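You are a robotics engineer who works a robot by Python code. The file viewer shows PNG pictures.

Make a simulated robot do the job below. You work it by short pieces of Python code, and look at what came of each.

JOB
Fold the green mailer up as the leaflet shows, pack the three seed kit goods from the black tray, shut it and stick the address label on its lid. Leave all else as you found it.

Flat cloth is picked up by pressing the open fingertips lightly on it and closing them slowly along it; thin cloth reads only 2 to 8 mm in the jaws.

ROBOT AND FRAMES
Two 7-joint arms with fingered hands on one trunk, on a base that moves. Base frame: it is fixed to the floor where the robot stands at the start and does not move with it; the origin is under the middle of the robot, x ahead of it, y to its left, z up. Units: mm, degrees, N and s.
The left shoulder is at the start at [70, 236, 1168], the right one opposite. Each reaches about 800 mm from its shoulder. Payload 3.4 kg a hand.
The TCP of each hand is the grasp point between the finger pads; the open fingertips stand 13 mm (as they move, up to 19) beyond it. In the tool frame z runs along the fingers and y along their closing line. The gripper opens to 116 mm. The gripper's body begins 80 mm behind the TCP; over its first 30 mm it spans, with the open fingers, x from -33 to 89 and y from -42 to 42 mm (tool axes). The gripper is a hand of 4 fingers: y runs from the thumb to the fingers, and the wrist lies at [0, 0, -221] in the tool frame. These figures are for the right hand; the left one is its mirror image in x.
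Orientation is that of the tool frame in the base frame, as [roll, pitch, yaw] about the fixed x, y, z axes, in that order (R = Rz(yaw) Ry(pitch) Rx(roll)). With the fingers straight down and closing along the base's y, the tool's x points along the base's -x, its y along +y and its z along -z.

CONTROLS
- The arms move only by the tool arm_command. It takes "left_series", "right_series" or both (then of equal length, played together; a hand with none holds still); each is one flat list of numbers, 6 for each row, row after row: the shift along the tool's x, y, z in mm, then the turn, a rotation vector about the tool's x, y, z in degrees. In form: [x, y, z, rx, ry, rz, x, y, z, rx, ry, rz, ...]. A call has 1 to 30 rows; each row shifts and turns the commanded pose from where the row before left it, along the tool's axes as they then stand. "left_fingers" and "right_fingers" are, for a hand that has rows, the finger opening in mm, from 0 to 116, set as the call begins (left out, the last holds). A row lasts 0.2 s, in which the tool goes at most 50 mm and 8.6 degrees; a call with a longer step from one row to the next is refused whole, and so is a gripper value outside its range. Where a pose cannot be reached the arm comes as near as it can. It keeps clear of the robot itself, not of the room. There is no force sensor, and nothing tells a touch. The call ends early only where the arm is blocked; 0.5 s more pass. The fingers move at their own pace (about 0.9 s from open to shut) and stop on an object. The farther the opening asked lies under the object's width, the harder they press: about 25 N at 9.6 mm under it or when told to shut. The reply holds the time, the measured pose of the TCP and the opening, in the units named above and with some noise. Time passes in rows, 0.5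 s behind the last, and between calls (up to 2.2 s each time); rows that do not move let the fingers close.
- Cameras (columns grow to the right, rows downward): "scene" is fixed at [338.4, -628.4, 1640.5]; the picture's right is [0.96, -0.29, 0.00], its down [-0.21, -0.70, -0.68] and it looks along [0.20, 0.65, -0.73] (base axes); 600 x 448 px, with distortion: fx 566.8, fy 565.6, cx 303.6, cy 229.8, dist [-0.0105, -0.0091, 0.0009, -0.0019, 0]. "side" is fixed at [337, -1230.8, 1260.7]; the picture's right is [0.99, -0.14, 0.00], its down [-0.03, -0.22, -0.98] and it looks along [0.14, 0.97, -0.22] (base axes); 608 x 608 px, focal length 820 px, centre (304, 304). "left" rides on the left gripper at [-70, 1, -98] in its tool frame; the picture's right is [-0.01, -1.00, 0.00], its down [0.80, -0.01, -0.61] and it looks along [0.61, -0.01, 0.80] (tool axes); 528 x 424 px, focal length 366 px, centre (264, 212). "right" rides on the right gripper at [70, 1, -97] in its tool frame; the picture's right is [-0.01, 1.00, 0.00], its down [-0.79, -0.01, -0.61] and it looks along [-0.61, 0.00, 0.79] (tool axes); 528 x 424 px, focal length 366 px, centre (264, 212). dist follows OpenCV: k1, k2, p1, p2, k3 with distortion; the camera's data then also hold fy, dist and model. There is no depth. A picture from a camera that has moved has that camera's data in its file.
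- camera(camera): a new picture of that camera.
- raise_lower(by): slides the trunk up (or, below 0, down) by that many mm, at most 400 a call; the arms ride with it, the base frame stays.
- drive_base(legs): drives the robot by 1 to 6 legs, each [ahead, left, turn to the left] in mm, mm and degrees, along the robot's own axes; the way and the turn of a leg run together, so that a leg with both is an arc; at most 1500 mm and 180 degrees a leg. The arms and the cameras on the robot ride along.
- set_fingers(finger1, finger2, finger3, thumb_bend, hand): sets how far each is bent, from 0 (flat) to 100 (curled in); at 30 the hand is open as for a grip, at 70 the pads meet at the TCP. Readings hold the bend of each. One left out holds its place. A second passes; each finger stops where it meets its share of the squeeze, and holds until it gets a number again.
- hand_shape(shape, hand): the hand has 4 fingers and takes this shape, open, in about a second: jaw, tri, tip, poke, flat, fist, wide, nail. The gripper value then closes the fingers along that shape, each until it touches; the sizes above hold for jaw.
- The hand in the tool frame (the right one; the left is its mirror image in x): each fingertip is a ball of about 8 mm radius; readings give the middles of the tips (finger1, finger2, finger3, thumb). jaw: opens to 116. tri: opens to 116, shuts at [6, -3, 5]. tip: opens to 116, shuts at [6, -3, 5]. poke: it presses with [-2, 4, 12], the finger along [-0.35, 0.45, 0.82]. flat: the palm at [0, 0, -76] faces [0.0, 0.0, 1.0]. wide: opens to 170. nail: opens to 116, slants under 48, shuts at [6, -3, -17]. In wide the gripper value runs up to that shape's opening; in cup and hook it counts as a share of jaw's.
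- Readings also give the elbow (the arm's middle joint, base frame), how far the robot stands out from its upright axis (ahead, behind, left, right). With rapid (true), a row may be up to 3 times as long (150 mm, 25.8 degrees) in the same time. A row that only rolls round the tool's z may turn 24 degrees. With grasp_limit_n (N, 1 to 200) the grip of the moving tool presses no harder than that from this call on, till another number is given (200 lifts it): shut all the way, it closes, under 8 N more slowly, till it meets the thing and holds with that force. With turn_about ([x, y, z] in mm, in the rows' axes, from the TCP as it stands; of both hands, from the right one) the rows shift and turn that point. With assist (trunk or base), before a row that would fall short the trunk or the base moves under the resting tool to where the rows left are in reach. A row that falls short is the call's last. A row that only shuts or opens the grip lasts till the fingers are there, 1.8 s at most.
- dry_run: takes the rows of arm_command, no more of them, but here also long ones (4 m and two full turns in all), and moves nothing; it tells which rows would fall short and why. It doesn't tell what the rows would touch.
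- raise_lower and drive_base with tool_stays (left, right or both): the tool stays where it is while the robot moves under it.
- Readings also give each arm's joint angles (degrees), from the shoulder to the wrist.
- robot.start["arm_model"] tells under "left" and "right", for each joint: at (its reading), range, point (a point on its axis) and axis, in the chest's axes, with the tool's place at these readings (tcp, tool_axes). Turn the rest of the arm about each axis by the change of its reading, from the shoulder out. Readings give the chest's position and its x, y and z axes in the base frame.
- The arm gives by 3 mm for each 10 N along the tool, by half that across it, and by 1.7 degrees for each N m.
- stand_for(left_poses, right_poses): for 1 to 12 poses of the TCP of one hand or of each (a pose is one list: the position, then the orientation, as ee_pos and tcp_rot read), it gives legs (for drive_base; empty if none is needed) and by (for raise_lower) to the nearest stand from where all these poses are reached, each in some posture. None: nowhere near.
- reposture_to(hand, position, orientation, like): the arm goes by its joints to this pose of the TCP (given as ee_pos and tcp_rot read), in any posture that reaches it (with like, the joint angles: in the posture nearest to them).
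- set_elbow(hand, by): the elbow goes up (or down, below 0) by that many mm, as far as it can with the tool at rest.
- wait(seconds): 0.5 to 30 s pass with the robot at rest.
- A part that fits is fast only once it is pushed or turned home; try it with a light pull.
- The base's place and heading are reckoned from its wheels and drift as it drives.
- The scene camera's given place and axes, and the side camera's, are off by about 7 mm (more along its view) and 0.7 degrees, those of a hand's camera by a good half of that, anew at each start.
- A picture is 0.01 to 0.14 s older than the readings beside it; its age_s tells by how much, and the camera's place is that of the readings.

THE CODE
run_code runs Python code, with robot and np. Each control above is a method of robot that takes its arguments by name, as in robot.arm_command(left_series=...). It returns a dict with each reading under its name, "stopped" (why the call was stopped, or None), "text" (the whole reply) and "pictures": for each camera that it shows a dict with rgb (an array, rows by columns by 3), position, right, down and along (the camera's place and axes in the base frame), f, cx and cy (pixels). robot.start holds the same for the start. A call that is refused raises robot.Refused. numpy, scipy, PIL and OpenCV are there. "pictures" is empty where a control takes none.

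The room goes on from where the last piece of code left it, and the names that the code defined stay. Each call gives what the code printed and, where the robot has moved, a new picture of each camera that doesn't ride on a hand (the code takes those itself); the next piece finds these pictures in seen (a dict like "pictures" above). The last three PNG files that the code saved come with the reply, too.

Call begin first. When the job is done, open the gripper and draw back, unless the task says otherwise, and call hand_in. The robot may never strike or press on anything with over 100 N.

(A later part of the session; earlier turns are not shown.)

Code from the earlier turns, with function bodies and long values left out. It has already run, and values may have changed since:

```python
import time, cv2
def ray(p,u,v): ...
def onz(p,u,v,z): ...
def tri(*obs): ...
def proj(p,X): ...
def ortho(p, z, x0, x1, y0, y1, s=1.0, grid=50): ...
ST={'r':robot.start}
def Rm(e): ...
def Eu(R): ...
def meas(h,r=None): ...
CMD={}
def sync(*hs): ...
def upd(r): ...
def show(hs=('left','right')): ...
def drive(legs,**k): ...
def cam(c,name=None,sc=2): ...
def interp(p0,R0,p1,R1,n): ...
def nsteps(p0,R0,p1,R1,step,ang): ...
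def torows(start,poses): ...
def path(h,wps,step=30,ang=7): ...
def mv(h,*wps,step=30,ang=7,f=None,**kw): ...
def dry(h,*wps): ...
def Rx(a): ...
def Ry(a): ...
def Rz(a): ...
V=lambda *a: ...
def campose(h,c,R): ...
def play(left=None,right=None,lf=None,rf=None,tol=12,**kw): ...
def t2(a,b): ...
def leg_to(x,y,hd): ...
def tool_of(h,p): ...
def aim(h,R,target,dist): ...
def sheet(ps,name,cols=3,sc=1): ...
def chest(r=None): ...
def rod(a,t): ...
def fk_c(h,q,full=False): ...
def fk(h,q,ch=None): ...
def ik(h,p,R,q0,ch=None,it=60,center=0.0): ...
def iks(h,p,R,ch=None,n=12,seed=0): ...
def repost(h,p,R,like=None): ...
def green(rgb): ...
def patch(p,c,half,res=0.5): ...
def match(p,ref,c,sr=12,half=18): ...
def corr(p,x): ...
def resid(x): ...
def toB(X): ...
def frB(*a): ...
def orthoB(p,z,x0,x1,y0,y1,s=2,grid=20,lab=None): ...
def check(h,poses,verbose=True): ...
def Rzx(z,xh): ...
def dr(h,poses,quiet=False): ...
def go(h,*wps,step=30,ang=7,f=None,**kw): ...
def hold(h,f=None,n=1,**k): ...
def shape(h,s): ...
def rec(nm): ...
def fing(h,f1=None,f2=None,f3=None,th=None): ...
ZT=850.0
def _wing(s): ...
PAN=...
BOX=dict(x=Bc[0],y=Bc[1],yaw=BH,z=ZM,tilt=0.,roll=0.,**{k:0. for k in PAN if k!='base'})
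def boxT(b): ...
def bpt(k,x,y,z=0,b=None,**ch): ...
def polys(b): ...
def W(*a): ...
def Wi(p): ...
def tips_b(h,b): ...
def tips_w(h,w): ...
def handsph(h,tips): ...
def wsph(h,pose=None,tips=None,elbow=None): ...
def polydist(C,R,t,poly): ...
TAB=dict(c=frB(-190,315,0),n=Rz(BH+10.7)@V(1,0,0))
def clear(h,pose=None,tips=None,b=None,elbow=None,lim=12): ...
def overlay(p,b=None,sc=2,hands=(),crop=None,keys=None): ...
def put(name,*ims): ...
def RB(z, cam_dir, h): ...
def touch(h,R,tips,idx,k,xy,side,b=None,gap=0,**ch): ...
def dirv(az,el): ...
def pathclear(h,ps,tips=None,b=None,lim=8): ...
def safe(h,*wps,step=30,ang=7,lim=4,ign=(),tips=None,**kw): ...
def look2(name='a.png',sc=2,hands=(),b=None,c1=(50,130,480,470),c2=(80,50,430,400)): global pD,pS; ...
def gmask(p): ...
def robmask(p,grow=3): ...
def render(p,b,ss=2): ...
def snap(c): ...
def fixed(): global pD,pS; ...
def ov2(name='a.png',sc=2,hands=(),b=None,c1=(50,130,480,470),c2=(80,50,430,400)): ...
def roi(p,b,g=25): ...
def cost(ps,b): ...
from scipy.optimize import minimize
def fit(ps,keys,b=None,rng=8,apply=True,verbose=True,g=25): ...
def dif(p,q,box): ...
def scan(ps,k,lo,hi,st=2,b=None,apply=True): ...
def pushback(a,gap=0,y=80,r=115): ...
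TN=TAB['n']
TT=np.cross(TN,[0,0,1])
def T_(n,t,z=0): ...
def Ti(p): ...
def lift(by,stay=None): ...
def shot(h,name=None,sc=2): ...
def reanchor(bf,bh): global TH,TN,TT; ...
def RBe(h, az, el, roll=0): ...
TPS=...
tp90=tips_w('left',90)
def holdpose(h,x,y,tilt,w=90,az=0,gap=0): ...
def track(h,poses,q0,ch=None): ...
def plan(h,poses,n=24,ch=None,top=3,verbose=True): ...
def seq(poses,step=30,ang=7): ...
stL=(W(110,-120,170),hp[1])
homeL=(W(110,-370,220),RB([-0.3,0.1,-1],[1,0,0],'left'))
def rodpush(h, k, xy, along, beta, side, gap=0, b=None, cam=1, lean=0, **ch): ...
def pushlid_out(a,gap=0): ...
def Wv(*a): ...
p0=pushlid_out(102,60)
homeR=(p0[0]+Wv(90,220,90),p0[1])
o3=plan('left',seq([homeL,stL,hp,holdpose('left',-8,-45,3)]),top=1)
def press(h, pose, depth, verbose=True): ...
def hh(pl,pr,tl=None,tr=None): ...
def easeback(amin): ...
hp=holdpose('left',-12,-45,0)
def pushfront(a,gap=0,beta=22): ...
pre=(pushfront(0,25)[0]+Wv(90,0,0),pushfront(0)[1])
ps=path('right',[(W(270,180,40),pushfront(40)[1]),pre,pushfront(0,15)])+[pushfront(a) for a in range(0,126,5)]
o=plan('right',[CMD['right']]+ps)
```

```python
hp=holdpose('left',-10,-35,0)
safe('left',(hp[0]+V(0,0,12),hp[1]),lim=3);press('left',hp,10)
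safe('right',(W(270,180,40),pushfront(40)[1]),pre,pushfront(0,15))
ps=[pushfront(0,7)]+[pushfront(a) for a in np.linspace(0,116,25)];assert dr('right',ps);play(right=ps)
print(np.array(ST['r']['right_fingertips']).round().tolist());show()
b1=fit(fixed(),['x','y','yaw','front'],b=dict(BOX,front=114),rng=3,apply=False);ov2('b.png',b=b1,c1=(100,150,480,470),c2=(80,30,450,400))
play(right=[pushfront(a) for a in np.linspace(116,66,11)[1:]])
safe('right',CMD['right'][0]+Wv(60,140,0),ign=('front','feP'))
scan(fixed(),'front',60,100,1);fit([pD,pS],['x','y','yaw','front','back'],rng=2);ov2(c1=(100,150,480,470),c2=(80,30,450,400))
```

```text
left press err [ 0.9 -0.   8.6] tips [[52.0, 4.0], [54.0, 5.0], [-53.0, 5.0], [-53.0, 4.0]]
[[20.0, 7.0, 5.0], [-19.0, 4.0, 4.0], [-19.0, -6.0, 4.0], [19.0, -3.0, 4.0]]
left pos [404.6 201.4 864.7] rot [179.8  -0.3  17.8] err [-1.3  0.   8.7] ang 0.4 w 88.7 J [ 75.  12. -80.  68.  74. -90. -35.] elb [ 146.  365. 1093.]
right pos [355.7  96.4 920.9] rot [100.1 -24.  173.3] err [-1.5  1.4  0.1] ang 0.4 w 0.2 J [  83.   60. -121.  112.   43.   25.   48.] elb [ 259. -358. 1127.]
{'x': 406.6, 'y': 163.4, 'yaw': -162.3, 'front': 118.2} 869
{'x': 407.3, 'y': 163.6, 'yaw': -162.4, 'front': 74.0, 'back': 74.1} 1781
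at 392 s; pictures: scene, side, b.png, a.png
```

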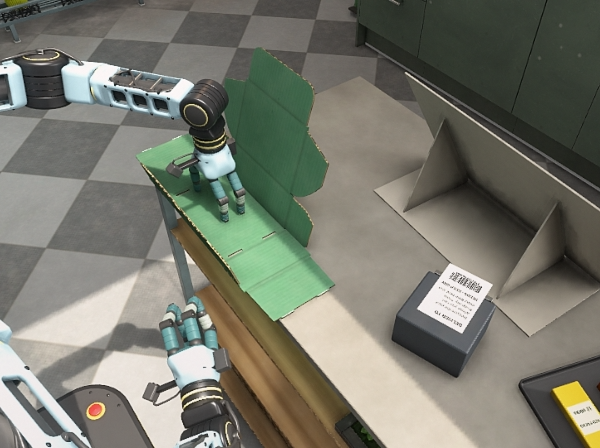

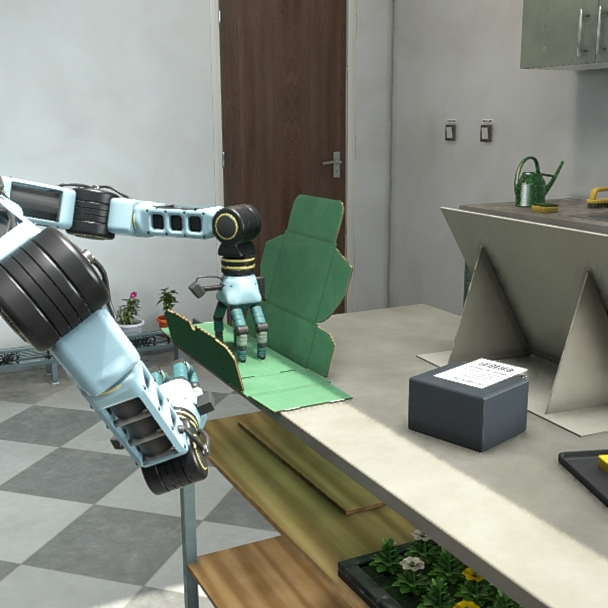

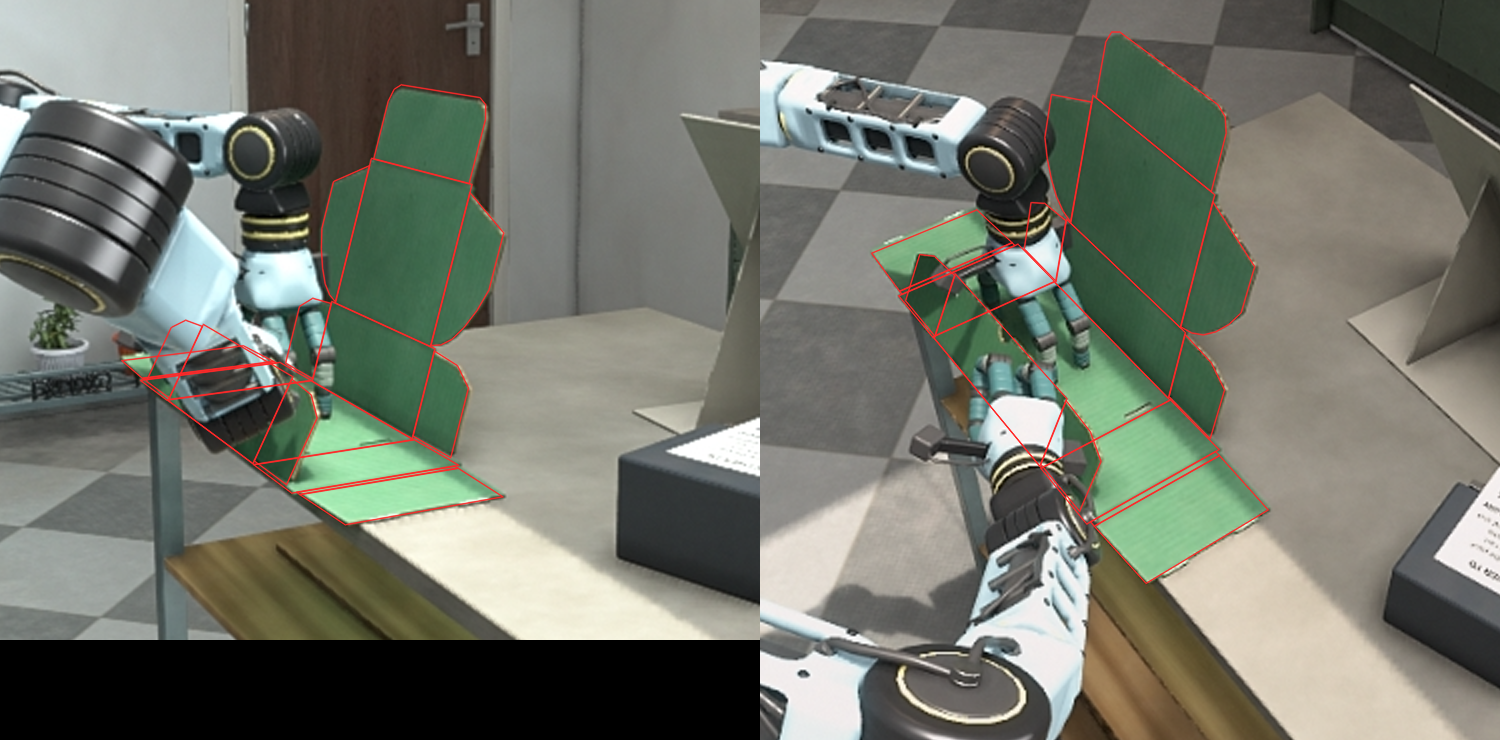

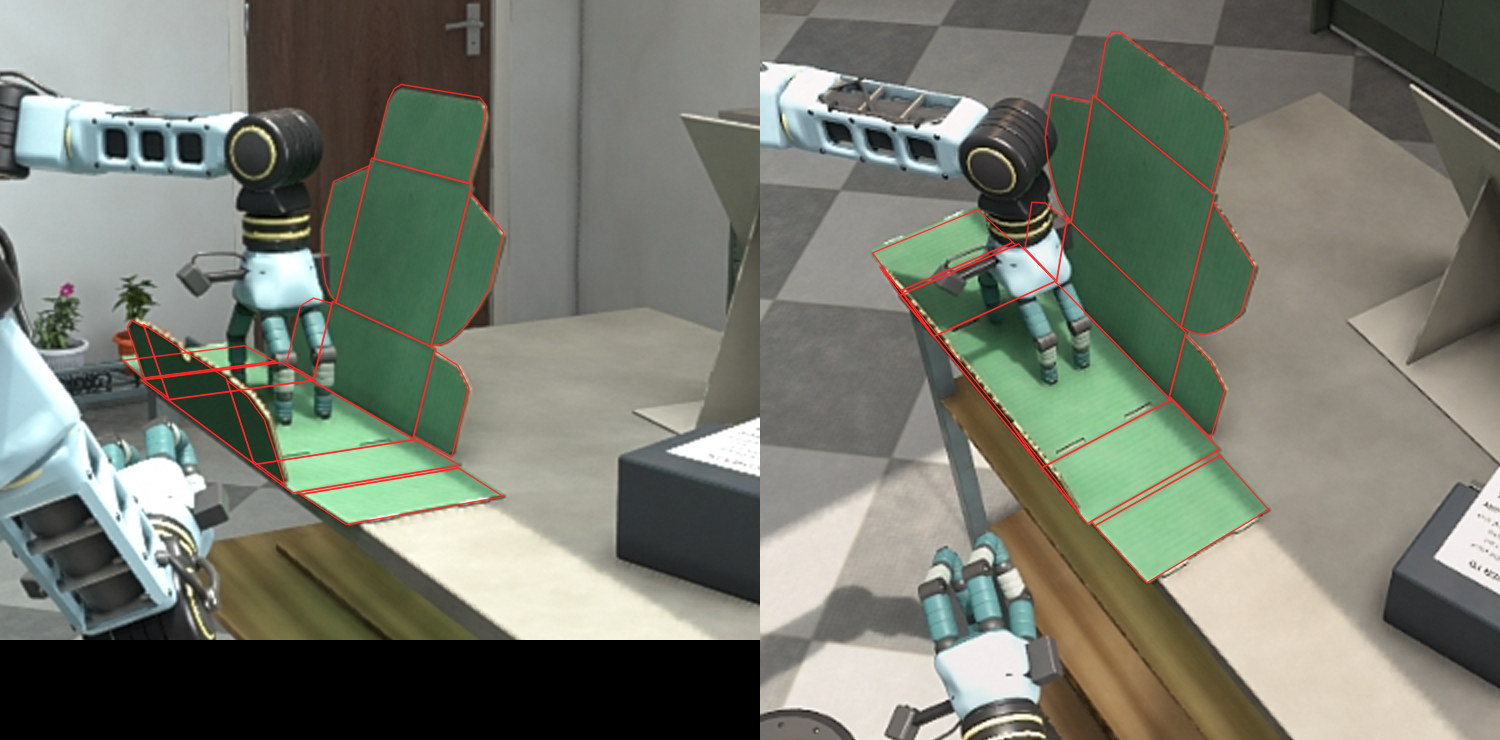

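```python
def unpress(h,up=12): mv(h,(meas(h)[0]+V(0,0,up),None),step=8)
unpress('left');hp=holdpose('left',-19,-35,0);mv('left',(hp[0]+V(0,0,10),hp[1]));press('left',hp,10)
print(clear('left',hp,tp90,dict(BOX,front=133)),clear('right',pushfront(131),TPS['right'],dict(BOX,front=131)),hh(hp,pushfront(131)))
def foldfront(amax,a0=66):
    safe('right',pushfront(a0,25),pushfront(a0),ign=('front',))
    ps=[pushfront(a) for a in np.linspace(a0,amax,15)[1:]];assert dr('right',ps);play(right=ps)
    b1=fit(fixed(),['front'],b=dict(BOX,front=amax),rng=3,apply=False)
    play(right=[pushfront(a) for a in np.linspace(amax,a0+4,11)[1:]])
    safe('right',CMD['right'][0]+Wv(60,140,0),ign=('front','feP'))
    scan(fixed(),'front',60,100,1);fit([pD,pS],['x','y','yaw','front','back'],rng=2);ov2(c1=(100,150,480,470),c2=(80,30,450,400))
foldfront(131)
```

```text
left press err [-0.7 -0.2  9.1] tips [[52.0, 4.0], [53.0, 3.0], [-52.0, 4.0], [-54.0, 4.0]]
{'base': (0.7, 'tip0+'), 'front': (8.7, 'prox3+'), 'table': (2.7, 'tip0')} {'front': (0.0, 'tip2-')} 28.8
{'front': 131.0} 919
{'x': 407.3, 'y': 163.4, 'yaw': -162.4, 'front': 85.4, 'back': 74.1} 1632
at 407 s; pictures: scene, side, a.png
```

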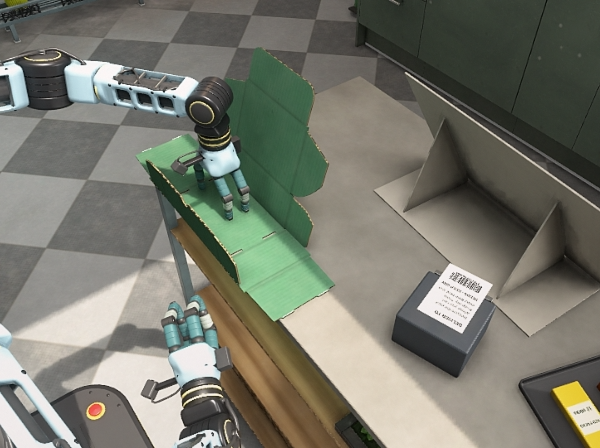

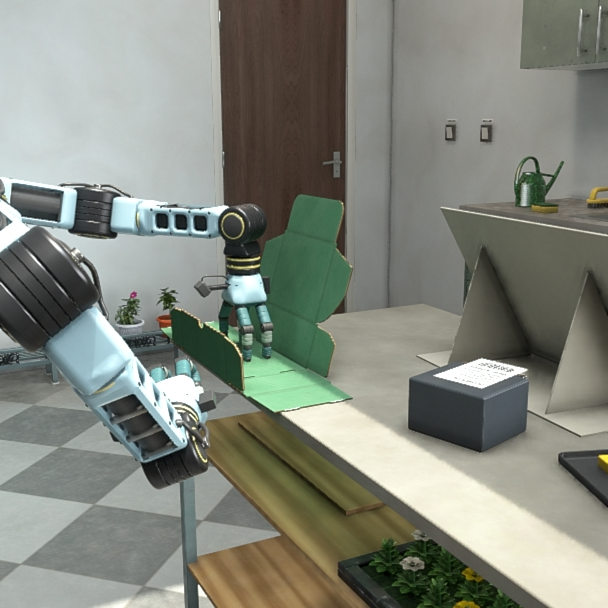

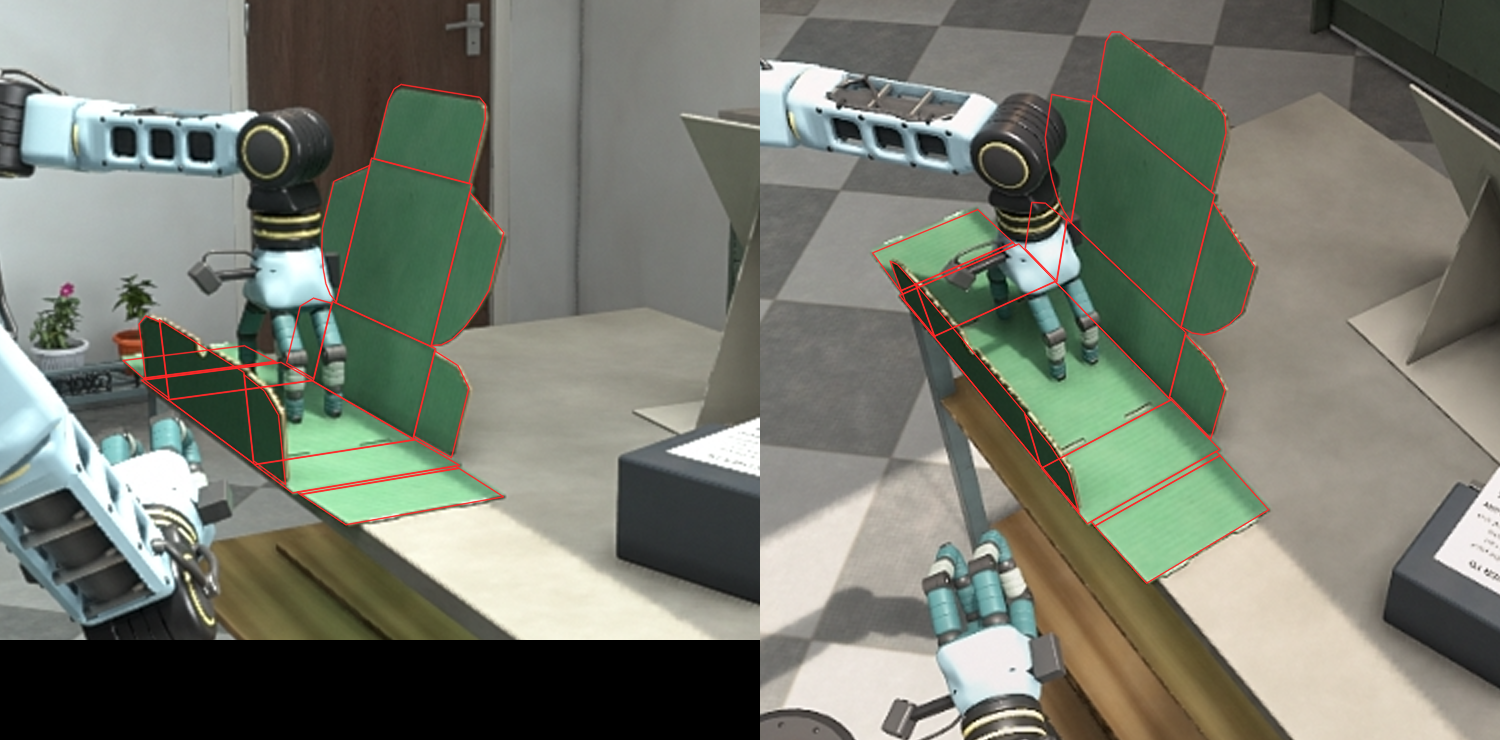

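```python
foldfront(135,78)
unpress('left',20)
safe('left',CMD['left'][0]+V(0,0,110),W(40,-260,170))
safe('right',W(170,300,170))
fit(fixed(),['x','y','yaw','front','back','lid'],rng=2);show()
```

```text
{'front': 135.0} 888
{'x': 407.3, 'y': 163.4, 'yaw': -162.4, 'front': 94.2, 'back': 74.1} 1389
{'x': 407.3, 'y': 163.4, 'yaw': -162.4, 'front': 94.4, 'back': 74.1, 'lid': -0.3} 1214
left pos [ 290.7  399.  1018.7] rot [-180.     0.1   17.7] err [ 0.  -0.2 -2.3] ang 0.1 w 88.9 J [  85.   54.  -69.   99.   90. -107.  -45.] elb [  21.  506. 1152.]
right pos [ 337.9 -172.8 1020. ] rot [ 87.1   7.5 175.4] err [ 2.1  1.1 -1. ] ang 0.1 w 0.2 J [ 45. 107. -84. 112.  18.  70.  40.] elb [  90. -462. 1198.]
at 424 s; pictures: scene, side, a.png
```

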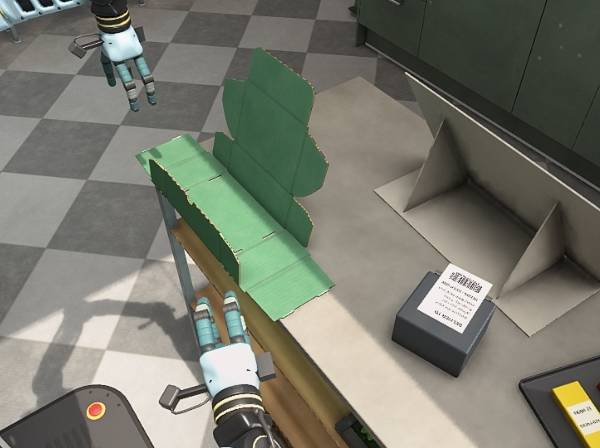

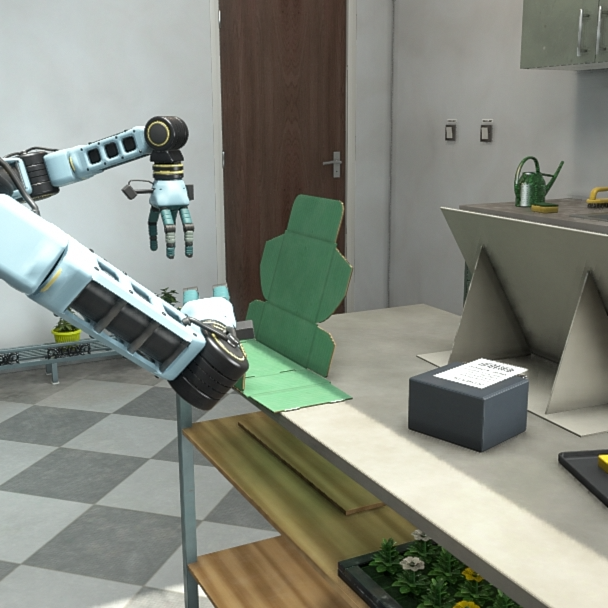

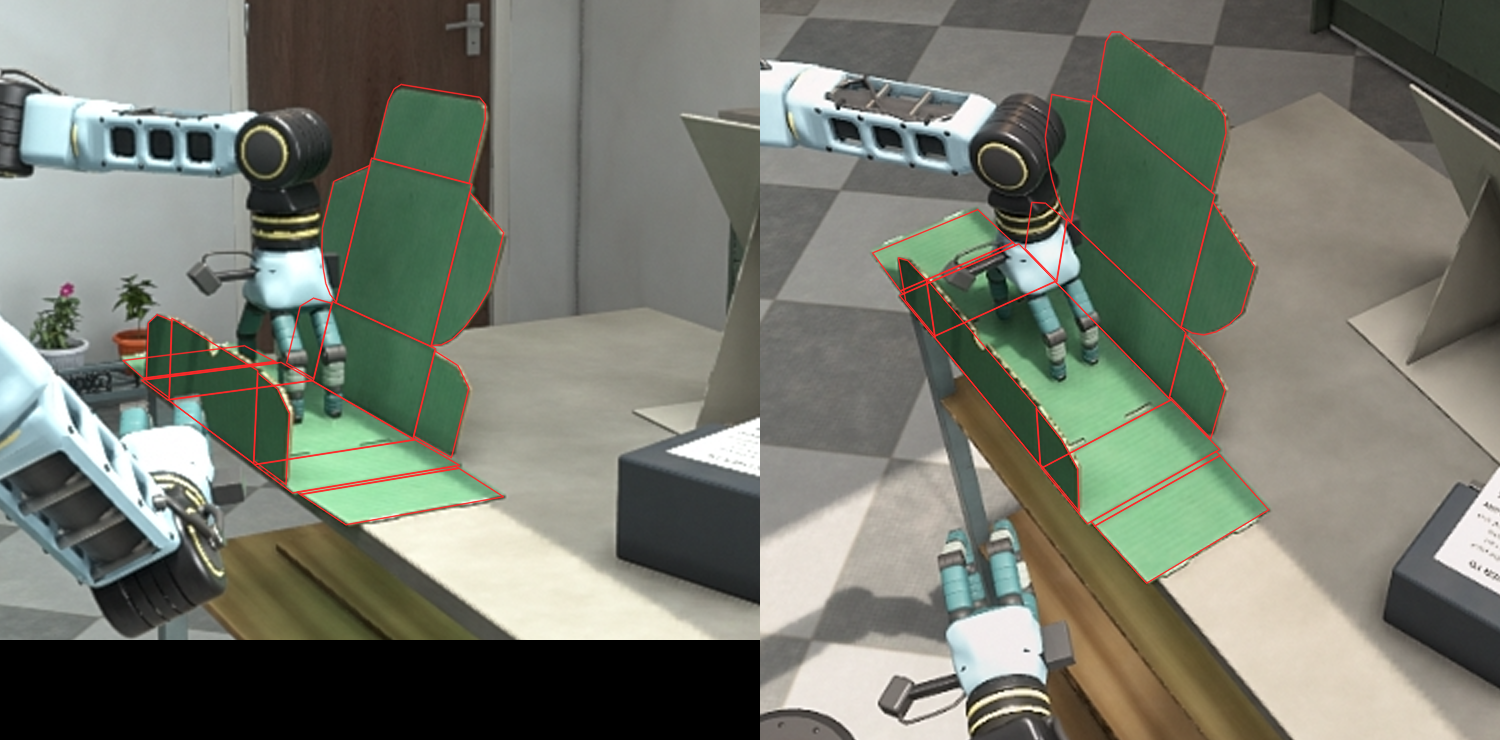

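```python
safe('left',W(90,-340,190))
lift(50)
drive([[130,0,0]]);print(Ti(V(*ST['r']['robot x, y, heading'][:2],0)))
shape('left','jaw');hold('left',0,5);print(ST['r']['left_fingertips'])
def pushback2(a,gap=0): return rodpush('left','back',(-71.5-115,-55),(0,1),17,-1,gap,back=a,lid=0)
for a in (70,90,120): print(a,clear('left',pushback2(a),TPS['left'],dict(BOX,back=a,lid=0)))
p0=pushback2(72,15);homeL=(p0[0]+Wv(60,-260,60),p0[1]);print(Wi(homeL[0]))
oL=plan('left',seq([homeL,(p0[0]+Wv(0,-140,0),p0[1]),p0]+[pushback2(a) for a in range(72,124,5)]))
hpR=(W(-8,236,13.7),RB([0,0,-1],[0,1,0],'right'))
homeR=(W(30,340,200),hpR[1])
oR=plan('right',seq([homeR,(hpR[0]+V(0,0,50),hpR[1]),hpR]));show()
```

```text
base [28.1, 50.6, 17.5] [481.0, 263.0, 555.0, 573.0]
[-340.7  224.4 -851. ]
[[-18.7, 5.9, 5.6], [19.2, 3.4, 3.4], [18.8, -7.0, 4.2], [-18.9, -3.2, 3.3]]
70 {'back': (9.3, 'mid1-'), 'lid': (-0.0, 'tip2-'), 'wingM': (10.0, 'prox2-')}
90 {'back': (9.3, 'mid1-'), 'lid': (0.0, 'tip2-'), 'wingM': (10.0, 'prox2-')}
120 {'back': (9.3, 'mid1-'), 'lid': (-0.0, 'tip1-'), 'wingM': (10.0, 'prox2-')}
[ -88.3 -313.3  156. ]
left no posture
right     13 17 [ 116.   87. -105.  124.  -82.   98.   38.] [  80.   63. -102.  116. -103.   73.   55.] [285. 501. 371.] [179. 460. 328.]
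right     12 16 [ 99.  87. -87. 124. -83.  99.  38.] [  59.   63.  -77.  116. -109.   82.   53.] [284. 501. 367.] [195. 460. 286.]
right     11 15 [ 81.  87. -69. 124. -83. 100.  38.] [  40.   59.  -56.  116. -116.   90.   49.] [283. 501. 362.] [209. 451. 245.]
left pos [ 338.8  499.  1089.6] rot [179.9   0.1  17.9] err [ 2.2 -0.9 -0.2] ang 0.0 w 0.0 J [  84.   71.  -65.  108.   94. -109.  -52.] elb [  58.  568. 1213.]
right pos [ 460.1 -131.2 1070.3] rot [ 87.1   7.5 175.6] err [1.5 0.7 0.4] ang 0.1 w 0.2 J [ 47. 107. -85. 112.  18.  70.  40.] elb [ 212. -422. 1245.]
at 435 s; pictures: scene, side
```

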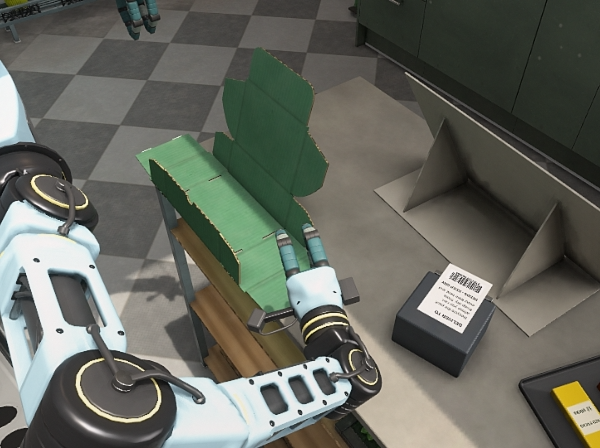

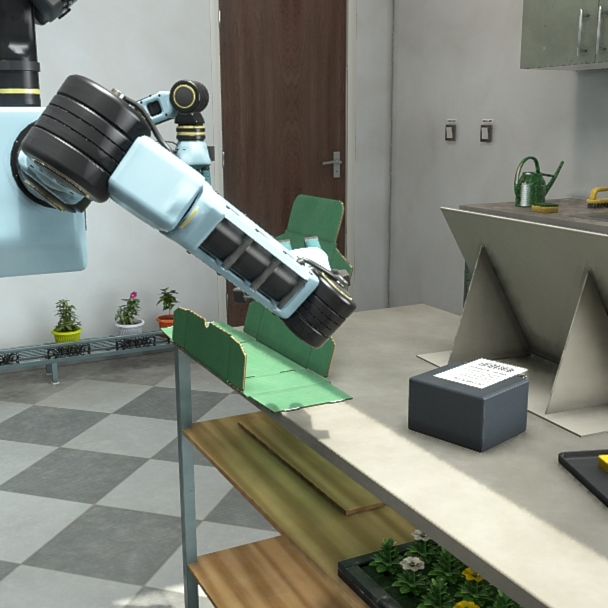

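```python
def pushback2(a,gap=0): return rodpush('left','back',(-71.5-126,-95),(0,1),6,-1,gap,back=a,lid=0,cam=CAMS)
for CAMS in (1,-1):
    for a in (70,120): print(a,clear('left',pushback2(a),TPS['left'],dict(BOX,back=a,lid=0)))
    p0=pushback2(72,12);homeL=(p0[0]+Wv(130,-220,60),p0[1]);print(Wi(homeL[0]))
    oL=plan('left',seq([homeL,(p0[0]+Wv(0,-100,0),p0[1]),p0]+[pushback2(a) for a in range(72,124,5)]))
```

```text
70 {'lid': (0.0, 'tip2-'), 'beM': (9.4, 'prox1-'), 'wingM': (0.2, 'tip2-')}
120 {'lid': (0.0, 'tip2-'), 'beM': (9.4, 'prox1-'), 'wingM': (0.2, 'tip2-')}
[ -18.8 -317.   167.4]
left no posture
70 {'lid': (0.0, 'tip0-'), 'beM': (9.4, 'prox3-'), 'wingM': (0.2, 'tip0-')}
120 {'lid': (0.0, 'tip0-'), 'beM': (9.4, 'prox3-'), 'wingM': (0.2, 'tip0-')}
[ -18.8 -317.   167.4]
left no posture
at 435 s; pictures: none, as the robot has not moved
```

```python
print('shoulder',Wi(fk('left',ST['r']['left_joint angles'])[2][1]))
for CAMS in (1,-1):
  p0=pushback2(72,12)
  for nm,p in (('home',(p0[0]+Wv(130,-220,60),p0[1])),('pre',(p0[0]+Wv(0,-100,0),p0[1])),('p0',p0),('120',pushback2(120))):
    print(CAMS,nm,Wi(p[0]+p[1]@V(0,0,-221)),[(round(x[0]),x[1].round()) for x in iks('left',*p,n=8)[:2]])
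```

```text
shoulder [ 325.9 -242.3  358.8]
1 home [ -40.7 -536.8  160.2] [(16, array([ 47.,  71., -70.,  68.,  -7.,  99., -96.])), (15, array([ 34.,  68., -50.,  68., -14., 100., -91.]))]
1 pre [-170.7 -416.8  100.2] []
1 p0 [-170.7 -316.8  100.2] [(29, array([ 56.,  27., -73.,  39., -16.,  86., -95.])), (28, array([ 51.,  25., -56.,  39., -31.,  87., -90.]))]
1 120 [ -53.  -316.8  134.8] [(46, array([  24.,   48.,  -40.,   91.,  -39.,   68., -126.])), (39, array([  15.,   38.,  -24.,   91.,  -53.,   76., -118.]))]
-1 home [ -40.7 -536.8  160.2] [(15, array([ 50.,  70., -74.,  68.,  -6., 100.,  83.])), (5, array([  16.,   47.,   -3.,   68.,  138., -110.,  -73.]))]
-1 pre [-170.7 -416.8  100.2] []
-1 p0 [-170.7 -316.8  100.2] [(28, array([ 58.,  26., -77.,  36., -12.,  87.,  84.])), (17, array([ 44.,  14., -17.,  36., 112., -98., -83.]))]
-1 120 [ -53.  -316.8  134.8] [(53, array([ 49.,  57., -76.,  91., -15.,  61.,  39.])), (45, array([ 23.,  46., -37.,  91., -42.,  70.,  56.]))]
at 435 s; pictures: none, as the robot has not moved
```

```python
CAMS=-1
p0=pushback2(72,10);pre=(p0[0]+Wv(-8,-105,10),Rz(20)@p0[1]);pre2=(p0[0]+Wv(-8,-55,3),Rz(6)@p0[1]);homeL=(pre[0]+Wv(150,-130,60),pre[1]);print(Wi(homeL[0]),Wi(pre[0]+pre[1]@V(0,0,-221)))
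ps=seq([homeL,pre,pre2,p0]);print(pathclear('left',ps,TPS['left']))
oL=plan('left',ps+[pushback2(a) for a in range(72,124,5)])
```

```text
[  -4.9 -332.   178. ] [-100.3 -416.   110.9]
{}
left     21 28 [  74.   89. -109.   89.   10.   80.   72.] [  73.   57. -108.   92.    4.   60.   23.] [ 299. -516.  342.] [ 165. -457.  299.]
left     21 28 [ 35.  89. -69.  89.   9.  80.  73.] [ 39.  56. -63.  92. -23.  62.  42.] [ 300. -516.  340.] [ 205. -454.  231.]
left     19 27 [ 11.  89. -45.  89.   9.  80.  73.] [ 24.  49. -41.  92. -38.  68.  52.] [ 301. -516.  338.] [ 226. -435.  190.]
at 435 s; pictures: none, as the robot has not moved
```

```python
def stage(h,home,ps,far=None,verbose=True):
    # reach 'home' in a posture that can follow ps; change posture only if needed
    direct=path(h,[home])
    if not pathclear(h,direct,lim=15) and dr(h,direct+ps,quiet=True):
        play(**{h:direct});print(h,'direct');return
    o=plan(h,seq([home]+ps[:1])+ps,top=1)
    assert o
    if far is not None: safe(h,far)
    repost(h,*home,like=o[0][2]);show([h])
homeL=(W(60,-400,220),pre[1])
psL=seq([pre,pre2,p0])+[pushback2(a) for a in range(72,124,5)]
stage('left',homeL,psL,far=W(20,-420,240))
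homeR=(W(40,400,230),hpR[1])
stage('right',homeR,seq([(hpR[0]+V(0,0,50),hpR[1]),hpR]),far=W(60,380,250))
hold('right',70,3)
safe('right',(hpR[0]+V(0,0,60),hpR[1]),(hpR[0]+V(0,0,12),hpR[1]));press('right',hpR,10)
safe('left',pre,pre2,p0)
fit(fixed(),['x','y','yaw','back','lid'],rng=2,apply=False);ov2(hands=('left','right'),c1=(100,100,480,470),c2=(80,30,450,400))
```

```text
left     15 23 [  87.  104. -114.   89.    2.   92.   81.] [  78.   56. -115.   92.    9.   60.   20.] [ 367. -514.  349.] [ 158. -455.  310.]
left pos [ 228.7  526.5 1070.5] rot [88.1 18.  31.5] err [0. 0. 0.] ang 0.0 w 0.0 J [  75.  104. -104.   90.    5.   92.   80.] elb [ -95.  543. 1208.]
right direct
right press err [-3.4 -0.5 12.4] tips [[43.0, 4.0], [43.0, 4.0], [-42.0, 4.0], [-43.0, 4.0]]
{'x': 407.2, 'y': 163.2, 'yaw': -162.4, 'back': 74.3, 'lid': -0.2} 1031
at 457 s; pictures: scene, side, a.png
```

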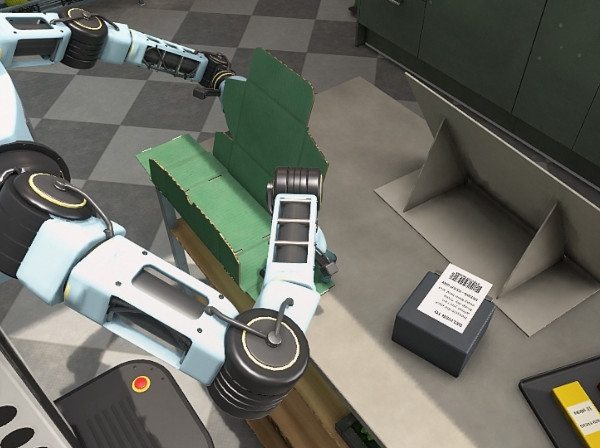

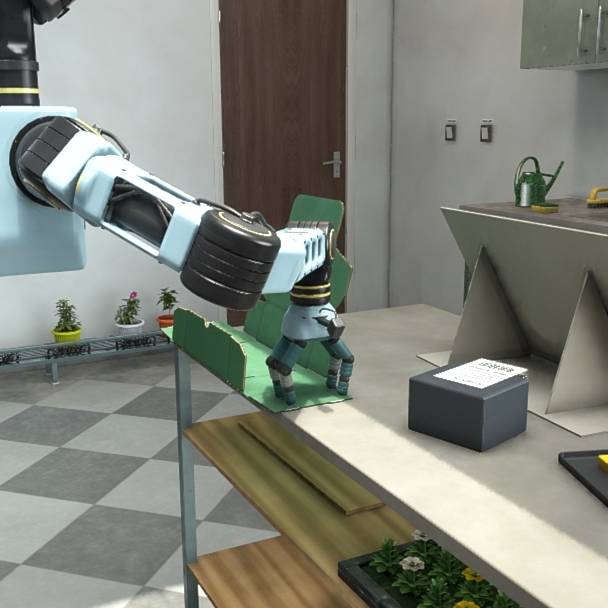

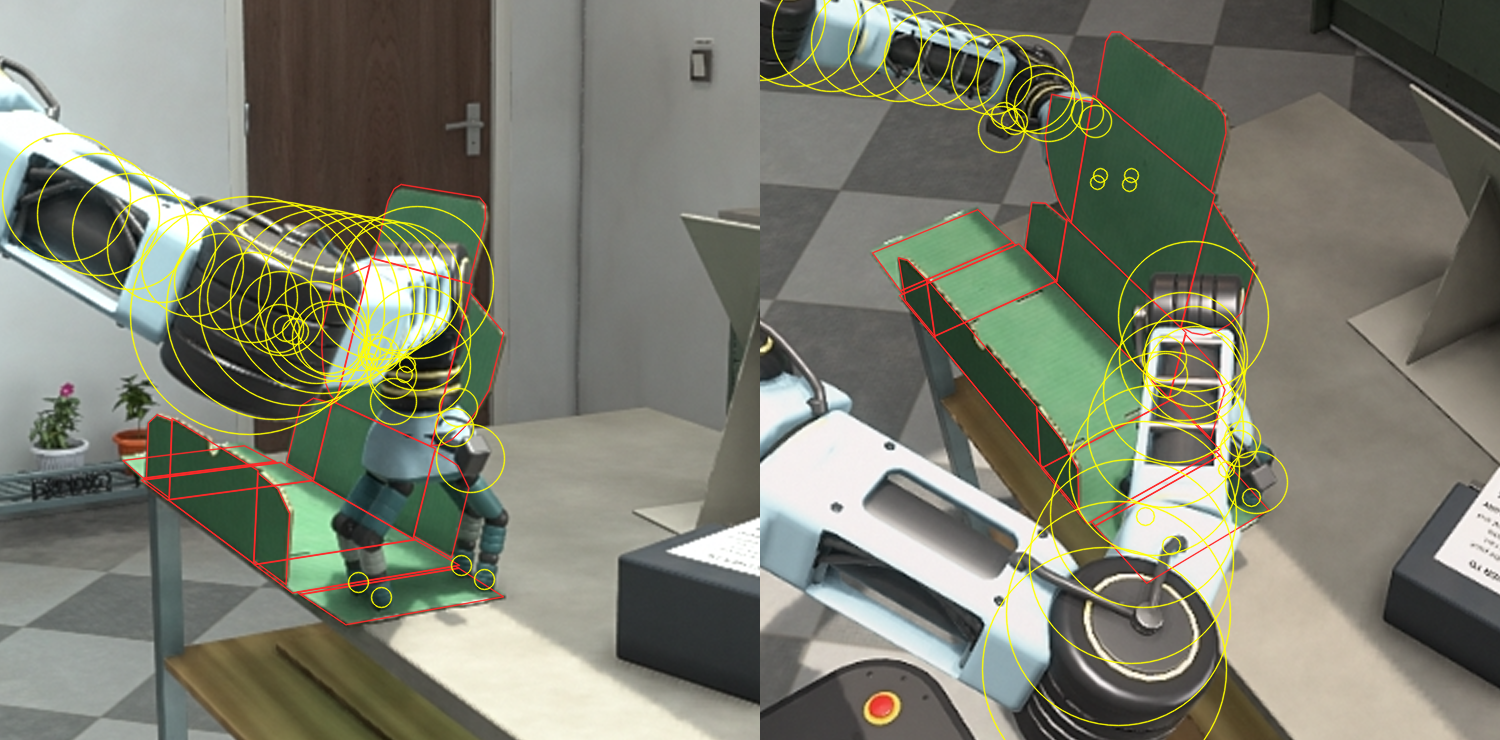

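```python
def foldback(amax,a0=72):
    ps=[pushback2(a) for a in np.linspace(a0,amax,12)];assert dr('left',ps);play(left=ps)
    b1=fit(fixed(),['x','y','yaw','back','lid'],b=dict(BOX,back=amax-4,lid=9),rng=3,apply=False)
    play(left=[pushback2(a) for a in np.linspace(amax,a0,10)[1:]])
    scan(fixed(),'back',70,100,1);fit([pD,pS],['x','y','yaw','back','lid'],rng=2);ov2(c1=(100,100,480,470),c2=(80,30,450,400))
print(clear('right',None,None,dict(BOX,back=110,lid=10),ST['r']['right_elbow']))
foldback(114)
```

```text
{'inP': (1.3, 'tip0+'), 'wingP': (10.0, 'pod-'), 'table': (3.3, 'tip0')}
{'x': 405.8, 'y': 166.4, 'yaw': -162.4, 'back': 109.3, 'lid': 7.8} 860
{'x': 407.4, 'y': 163.6, 'yaw': -162.4, 'back': 90.8, 'lid': 0.2} 957
at 462 s; pictures: scene, side, a.png
```

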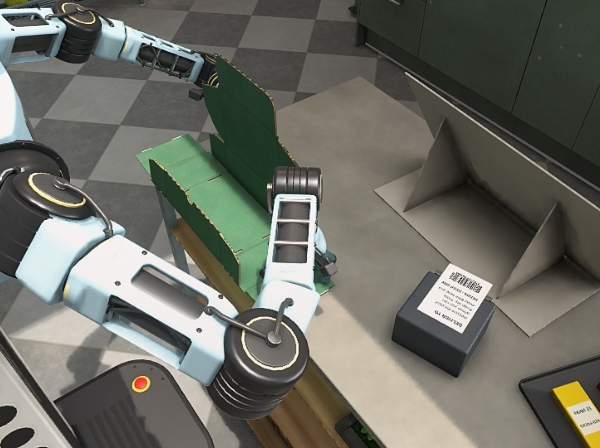

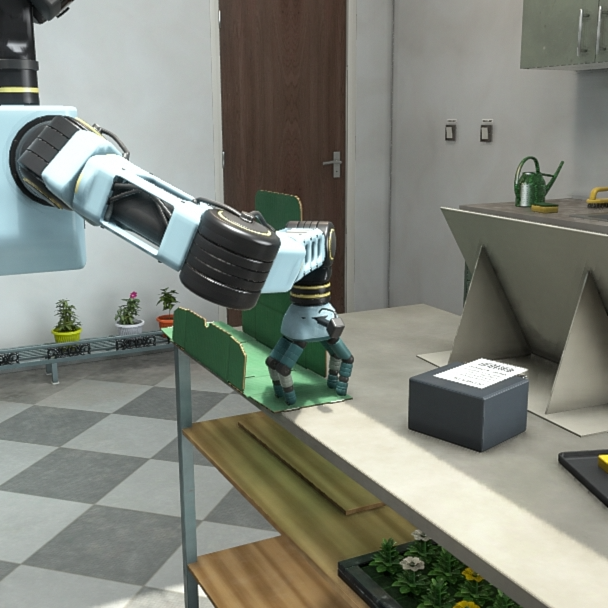

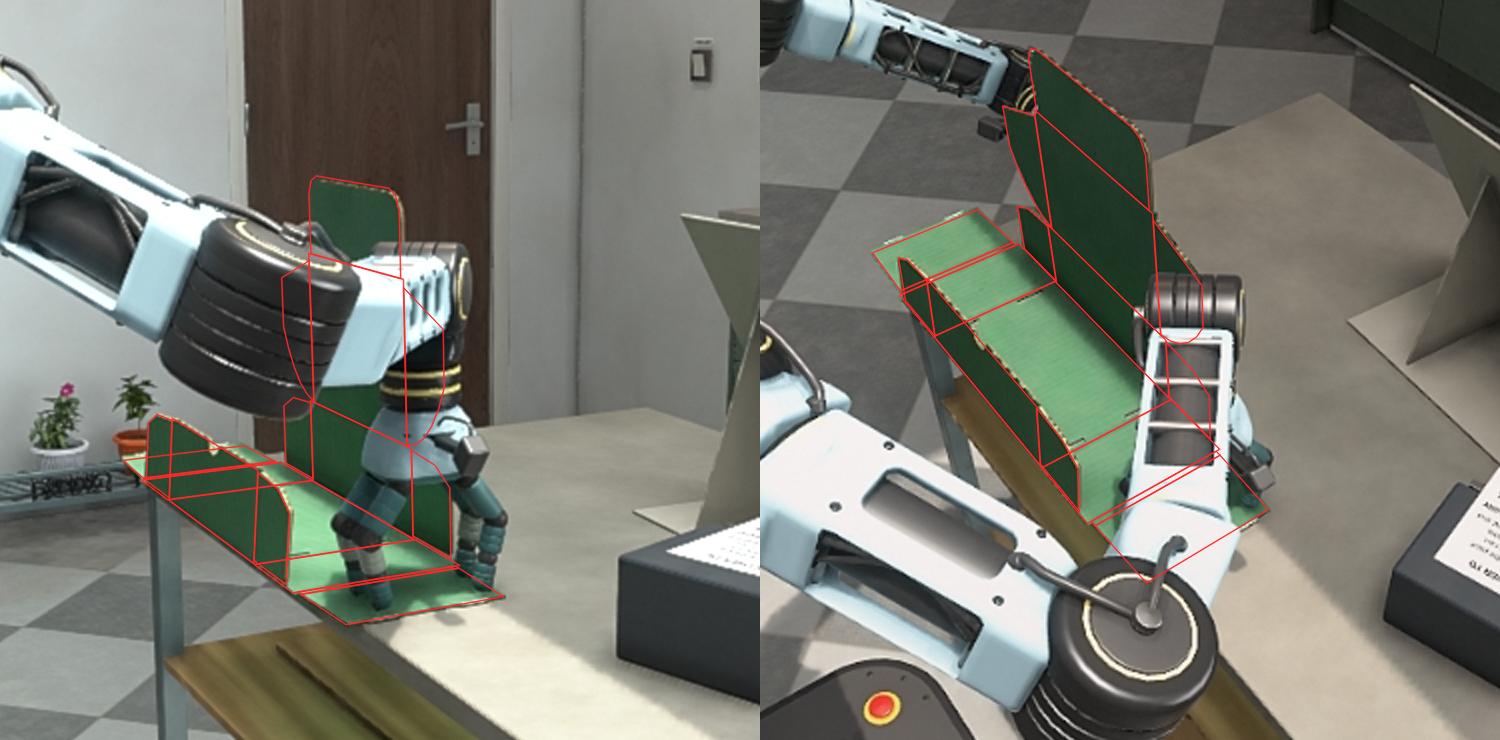

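```python
safe('left',pre2,pre,(W(-20,-330,170),None))
unpress('right',30)
def softpush(h,R,k,xy,side,gap=0,b=None,tips=None,**ch):
    tips=TPS[h] if tips is None else tips
    Rp,t=boxT(dict(b or BOX,**ch))[k];n=Rp[:,2]*side
    tw=tips@R.T;d=tw@n;w=np.exp(-(d-d.min())/6);w/=w.sum()
    P=Rp@V(*xy,0)+t-w@tw
    return (P+n*(9+gap-((P+tw-t)@n).min()),R)
def earpush(h,k,a,par,gap=0,side=-1):
    s=1 if k[-1]=='P' else -1;f=1 if k[0]=='f' else -1
    az=np.interp(a,[0,135],[par['az0'],par['az1']]);az=az if h=='left' else 360-az
    R=RBe(h,az,par['el'],par['roll']*(1 if h=='left' else -1))
    return softpush(h,R,k,(f*(71.5+par['z']),s*(105+par['r'])),side,gap,**{k:a})
def earscore(h,k,par,b,A=(0,30,60,90,115,138)):
    worst=(99,None)
    for a in A:
        cl=clear(h,earpush(h,k,a,par),TPS[h],dict(b,**{k:a}),lim=30)
        for kk,v in cl.items():
            d=v[0] if kk!=k else (99 if v[0]>-0.7 else v[0])
            if d<worst[0]: worst=(d,a,kk,v[1])
    return worst
import itertools
t=time.time()
for k,b,azs in (('beM',BOX,[(80,120),(90,120),(90,140)]),('feM',dict(BOX,beM=92),[(150,80),(130,90),(110,90),(150,100)])):
    res=[]
    for (a0,a1),el,roll,r_ in itertools.product(azs,(-30,-50,-70),(0,90,-90),(45,52)):
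        par=dict(az0=a0,az1=a1,el=el,roll=roll,r=r_,z=50);res.append((earscore('left',k,par,b),par))
    res.sort(key=lambda x:-x[0][0])
    for x_ in res[:7]: print(k,x_)
print(time.time()-t)
```

```text
beM ((1.1, 60, 'wingM', 'prox1+'), {'az0': 90, 'az1': 140, 'el': -50, 'roll': 90, 'r': 52, 'z': 50})
beM ((1.1, 60, 'wingM', 'prox3+'), {'az0': 90, 'az1': 140, 'el': -50, 'roll': -90, 'r': 52, 'z': 50})
beM ((-0.2, 138, 'feM', 'palm+'), {'az0': 80, 'az1': 120, 'el': -30, 'roll': 90, 'r': 45, 'z': 50})
beM ((-0.2, 138, 'feM', 'palm+'), {'az0': 80, 'az1': 120, 'el': -30, 'roll': -90, 'r': 45, 'z': 50})
beM ((-0.2, 138, 'feM', 'palm+'), {'az0': 90, 'az1': 120, 'el': -30, 'roll': 90, 'r': 45, 'z': 50})
beM ((-0.2, 138, 'feM', 'palm+'), {'az0': 90, 'az1': 120, 'el': -30, 'roll': -90, 'r': 45, 'z': 50})
beM ((-2.0, 60, 'wingM', 'prox1-'), {'az0': 90, 'az1': 140, 'el': -50, 'roll': 90, 'r': 45, 'z': 50})
feM ((-2.7, 115, 'beM', 'mid0-'), {'az0': 150, 'az1': 80, 'el': -50, 'roll': 0, 'r': 45, 'z': 50})
feM ((-5.3, 138, 'beM', 'mid0-'), {'az0': 130, 'az1': 90, 'el': -30, 'roll': 0, 'r': 45, 'z': 50})
feM ((-5.3, 138, 'beM', 'mid0-'), {'az0': 110, 'az1': 90, 'el': -30, 'roll': 0, 'r': 45, 'z': 50})
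feM ((-7.2, 138, 'feM', 'mid3-'), {'az0': 150, 'az1': 80, 'el': -70, 'roll': 0, 'r': 45, 'z': 50})
feM ((-7.2, 138, 'feM', 'mid3-'), {'az0': 150, 'az1': 80, 'el': -70, 'roll': 0, 'r': 52, 'z': 50})
feM ((-7.4, 138, 'feM', 'mid3-'), {'az0': 130, 'az1': 90, 'el': -50, 'roll': 0, 'r': 45, 'z': 50})
feM ((-7.4, 138, 'feM', 'mid3-'), {'az0': 110, 'az1': 90, 'el': -50, 'roll': 0, 'r': 45, 'z': 50})
9.03673267364502
at 467 s; pictures: scene, side
```

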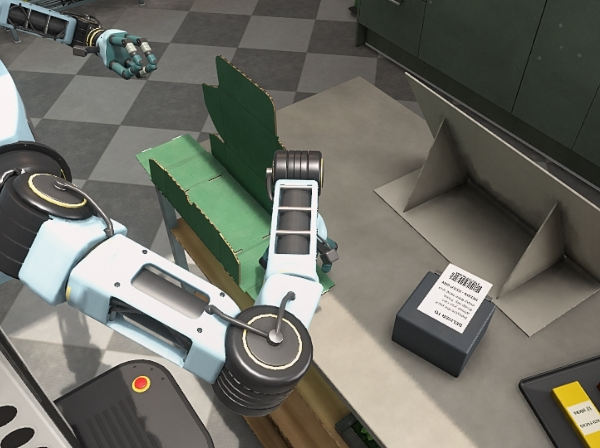

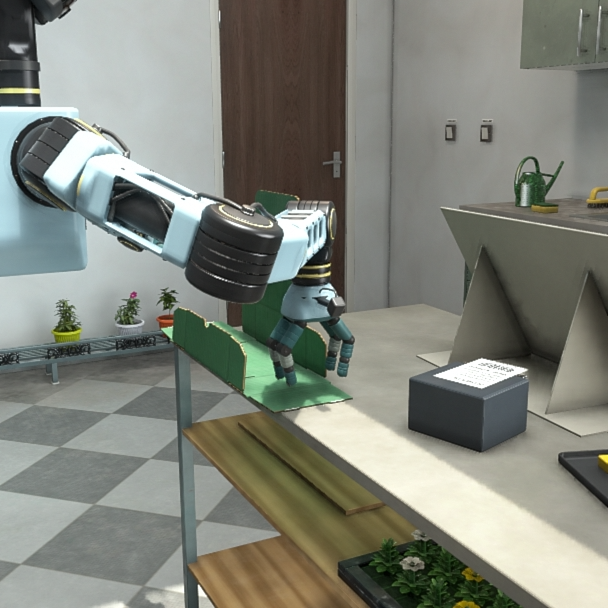

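```python
def shoulder(h): return fk(h,ST['r'][h+'_joint angles'])[2][1]
def envd(C,r,T,skip=()):
    out={}
    for k in PAN:
        if k in skip: continue
        d,_=polydist(C,*T[k],PAN[k][3]);out[k]=d-r-1
    return out
def tabd(C,r):
    n=(C-TAB['c'])@TN;tt=(C-TAB['c'])@TT
    return np.sqrt(np.minimum(n,0)**2+np.minimum(tt,0)**2+np.maximum(C[:,2]-ZT,0)**2+np.maximum(ZT-30-C[:,2],0)**2)-r
def dispd(C,r):
    c=T_(230,690,0);d=C-c;return np.sqrt(np.maximum(np.hypot(d[:,0],d[:,1])-115,0)**2+np.maximum(d[:,2]-90,0)**2)-r
def optpush(h,k,states,side,xyf,x0,lo,hi,b=None,other=None,margin=7,pref=None,wreg=1.0,tips=None,verbose=True):
    # params: az,el,roll,u,v ; xyf(u,v)-> flat coordinates on panel k
    tips=TPS[h] if tips is None else tips
    S_,N=handsph(h,tips);nt=np.array([not n.startswith('tip') for n in N]);sh=shoulder(h)
    near=np.array([n.startswith('mid') for n in N])
    out=[];x=np.array(x0,float);pref=np.array(x0 if pref is None else pref,float);sc=V(10,10,15,4,4);info=[]
    for i,st in enumerate(states):
        bb=dict(b or BOX,**st);T=boxT(bb);Rp,t=T[k];n=Rp[:,2]*side
        def pose(y):
            R=RBe(h,*y[:3]);tw=tips@R.T;d=tw@n;w=np.exp(-(d-d.min())/4);w/=w.sum()
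            P=Rp@V(*xyf(*y[3:]),0)+t-w@tw
            return P+n*(9-((P+tw-t)@n).min()),R
        def cst(y,rep=False):
            P,R=pose(y);C=S_[:,:3]@R.T+P;r=S_[:,3];D_=envd(C,r,T);own=D_.pop(k)
            D_['table']=tabd(C,r);D_['disp']=dispd(C,r)-10
            if other is not None: D_['hand']=(np.linalg.norm(C[:,None]-other[0][None],axis=2)-r[:,None]-other[1][None]).min(1)-8
            c=sum(np.maximum(margin-d.min(),0)**2 for d in D_.values())
            c+=4*np.maximum(-own[near].min()+0.3,0)**2+np.maximum(3-own[nt&~near].min(),0)**2
            wd=np.linalg.norm(P+R@V(0,0,-221)-sh);c+=max(wd-545,0)**2/50+max(270-wd,0)**2/50
            if rep: return min((round(float(d.min()),1),kk) for kk,d in D_.items()),round(float(own[nt].min()),1)
            return c+wreg*(((y-x)/sc)**2).sum()*(1 if i else 0.1)+0.15*(((y-pref)/sc)**2).sum()
        r_=minimize(lambda z:cst(np.clip(z*sc,lo,hi))+((z*sc-np.clip(z*sc,lo,hi))**2).sum(),x/sc,method='Nelder-Mead',options=dict(initial_simplex=np.vstack([x/sc,x/sc+np.eye(5)]),maxfev=260,xatol=0.05,fatol=0.02))
        x=np.clip(r_.x*sc,lo,hi);out.append(pose(x));info.append((list(st.values()),x.round().tolist(),cst(x,True)))
    if verbose:
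        for l in info[::2] if len(info)>9 else info: print(*l)
    return out,info
hpR=holdpose('right',3,45,8,w=80);tp80=tips_w('right',80);print(clear('right',hpR,tp80))
oth=wsph('right',hpR,tp80)[:2]
A=list(range(0,141,14))
t=time.time()
PB,_=optpush('left','beM',[dict(beM=a) for a in A],-1,lambda r,z:(-71.5-z,-105-r),[90,-35,90,54,45],[60,-80,-200,40,25],[170,-10,200,58,54],other=oth,pref=[100,-35,90,58,40])
PF,_=optpush('left','feM',[dict(feM=a) for a in A],-1,lambda r,z:(71.5+z,-105-r),[130,-40,30,54,45],[50,-85,-200,38,25],[180,-10,200,58,54],b=dict(BOX,beM=90),other=oth,pref=[100,-40,30,58,45])
print(time.time()-t)
```

```text
{'base': (0.7, 'tip0+'), 'sideP': (8.6, 'tip3+'), 'table': (2.7, 'tip0')}
[0] [85.0, -32.0, 88.0, 57.0, 42.0] ((22.7, 'table'), 0.2)
[28] [89.0, -33.0, 89.0, 57.0, 42.0] ((20.5, 'inM'), 1.0)
[56] [92.0, -33.0, 89.0, 57.0, 41.0] ((14.1, 'wingM'), 1.6)
[84] [94.0, -34.0, 89.0, 58.0, 41.0] ((14.9, 'wingM'), 1.8)
[112] [95.0, -34.0, 89.0, 58.0, 41.0] ((18.4, 'sideM'), 1.7)
[140] [96.0, -34.0, 89.0, 58.0, 40.0] ((8.1, 'feM'), 1.1)
[0] [120.0, -27.0, 12.0, 58.0, 46.0] ((23.7, 'sideM'), 0.2)
[28] [117.0, -29.0, 18.0, 58.0, 46.0] ((7.1, 'sideM'), 1.1)
[56] [110.0, -29.0, 34.0, 58.0, 48.0] ((6.9, 'sideM'), 2.5)
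[84] [108.0, -32.0, 38.0, 58.0, 49.0] ((6.9, 'sideM'), 3.3)
[112] [118.0, -33.0, 52.0, 49.0, 48.0] ((6.6, 'beM'), 1.7)
[140] [79.0, -42.0, 5.0, 38.0, 50.0] ((2.0, 'beM'), 0.3)
16.5820472240448
at 467 s; pictures: none, as the robot has not moved
```

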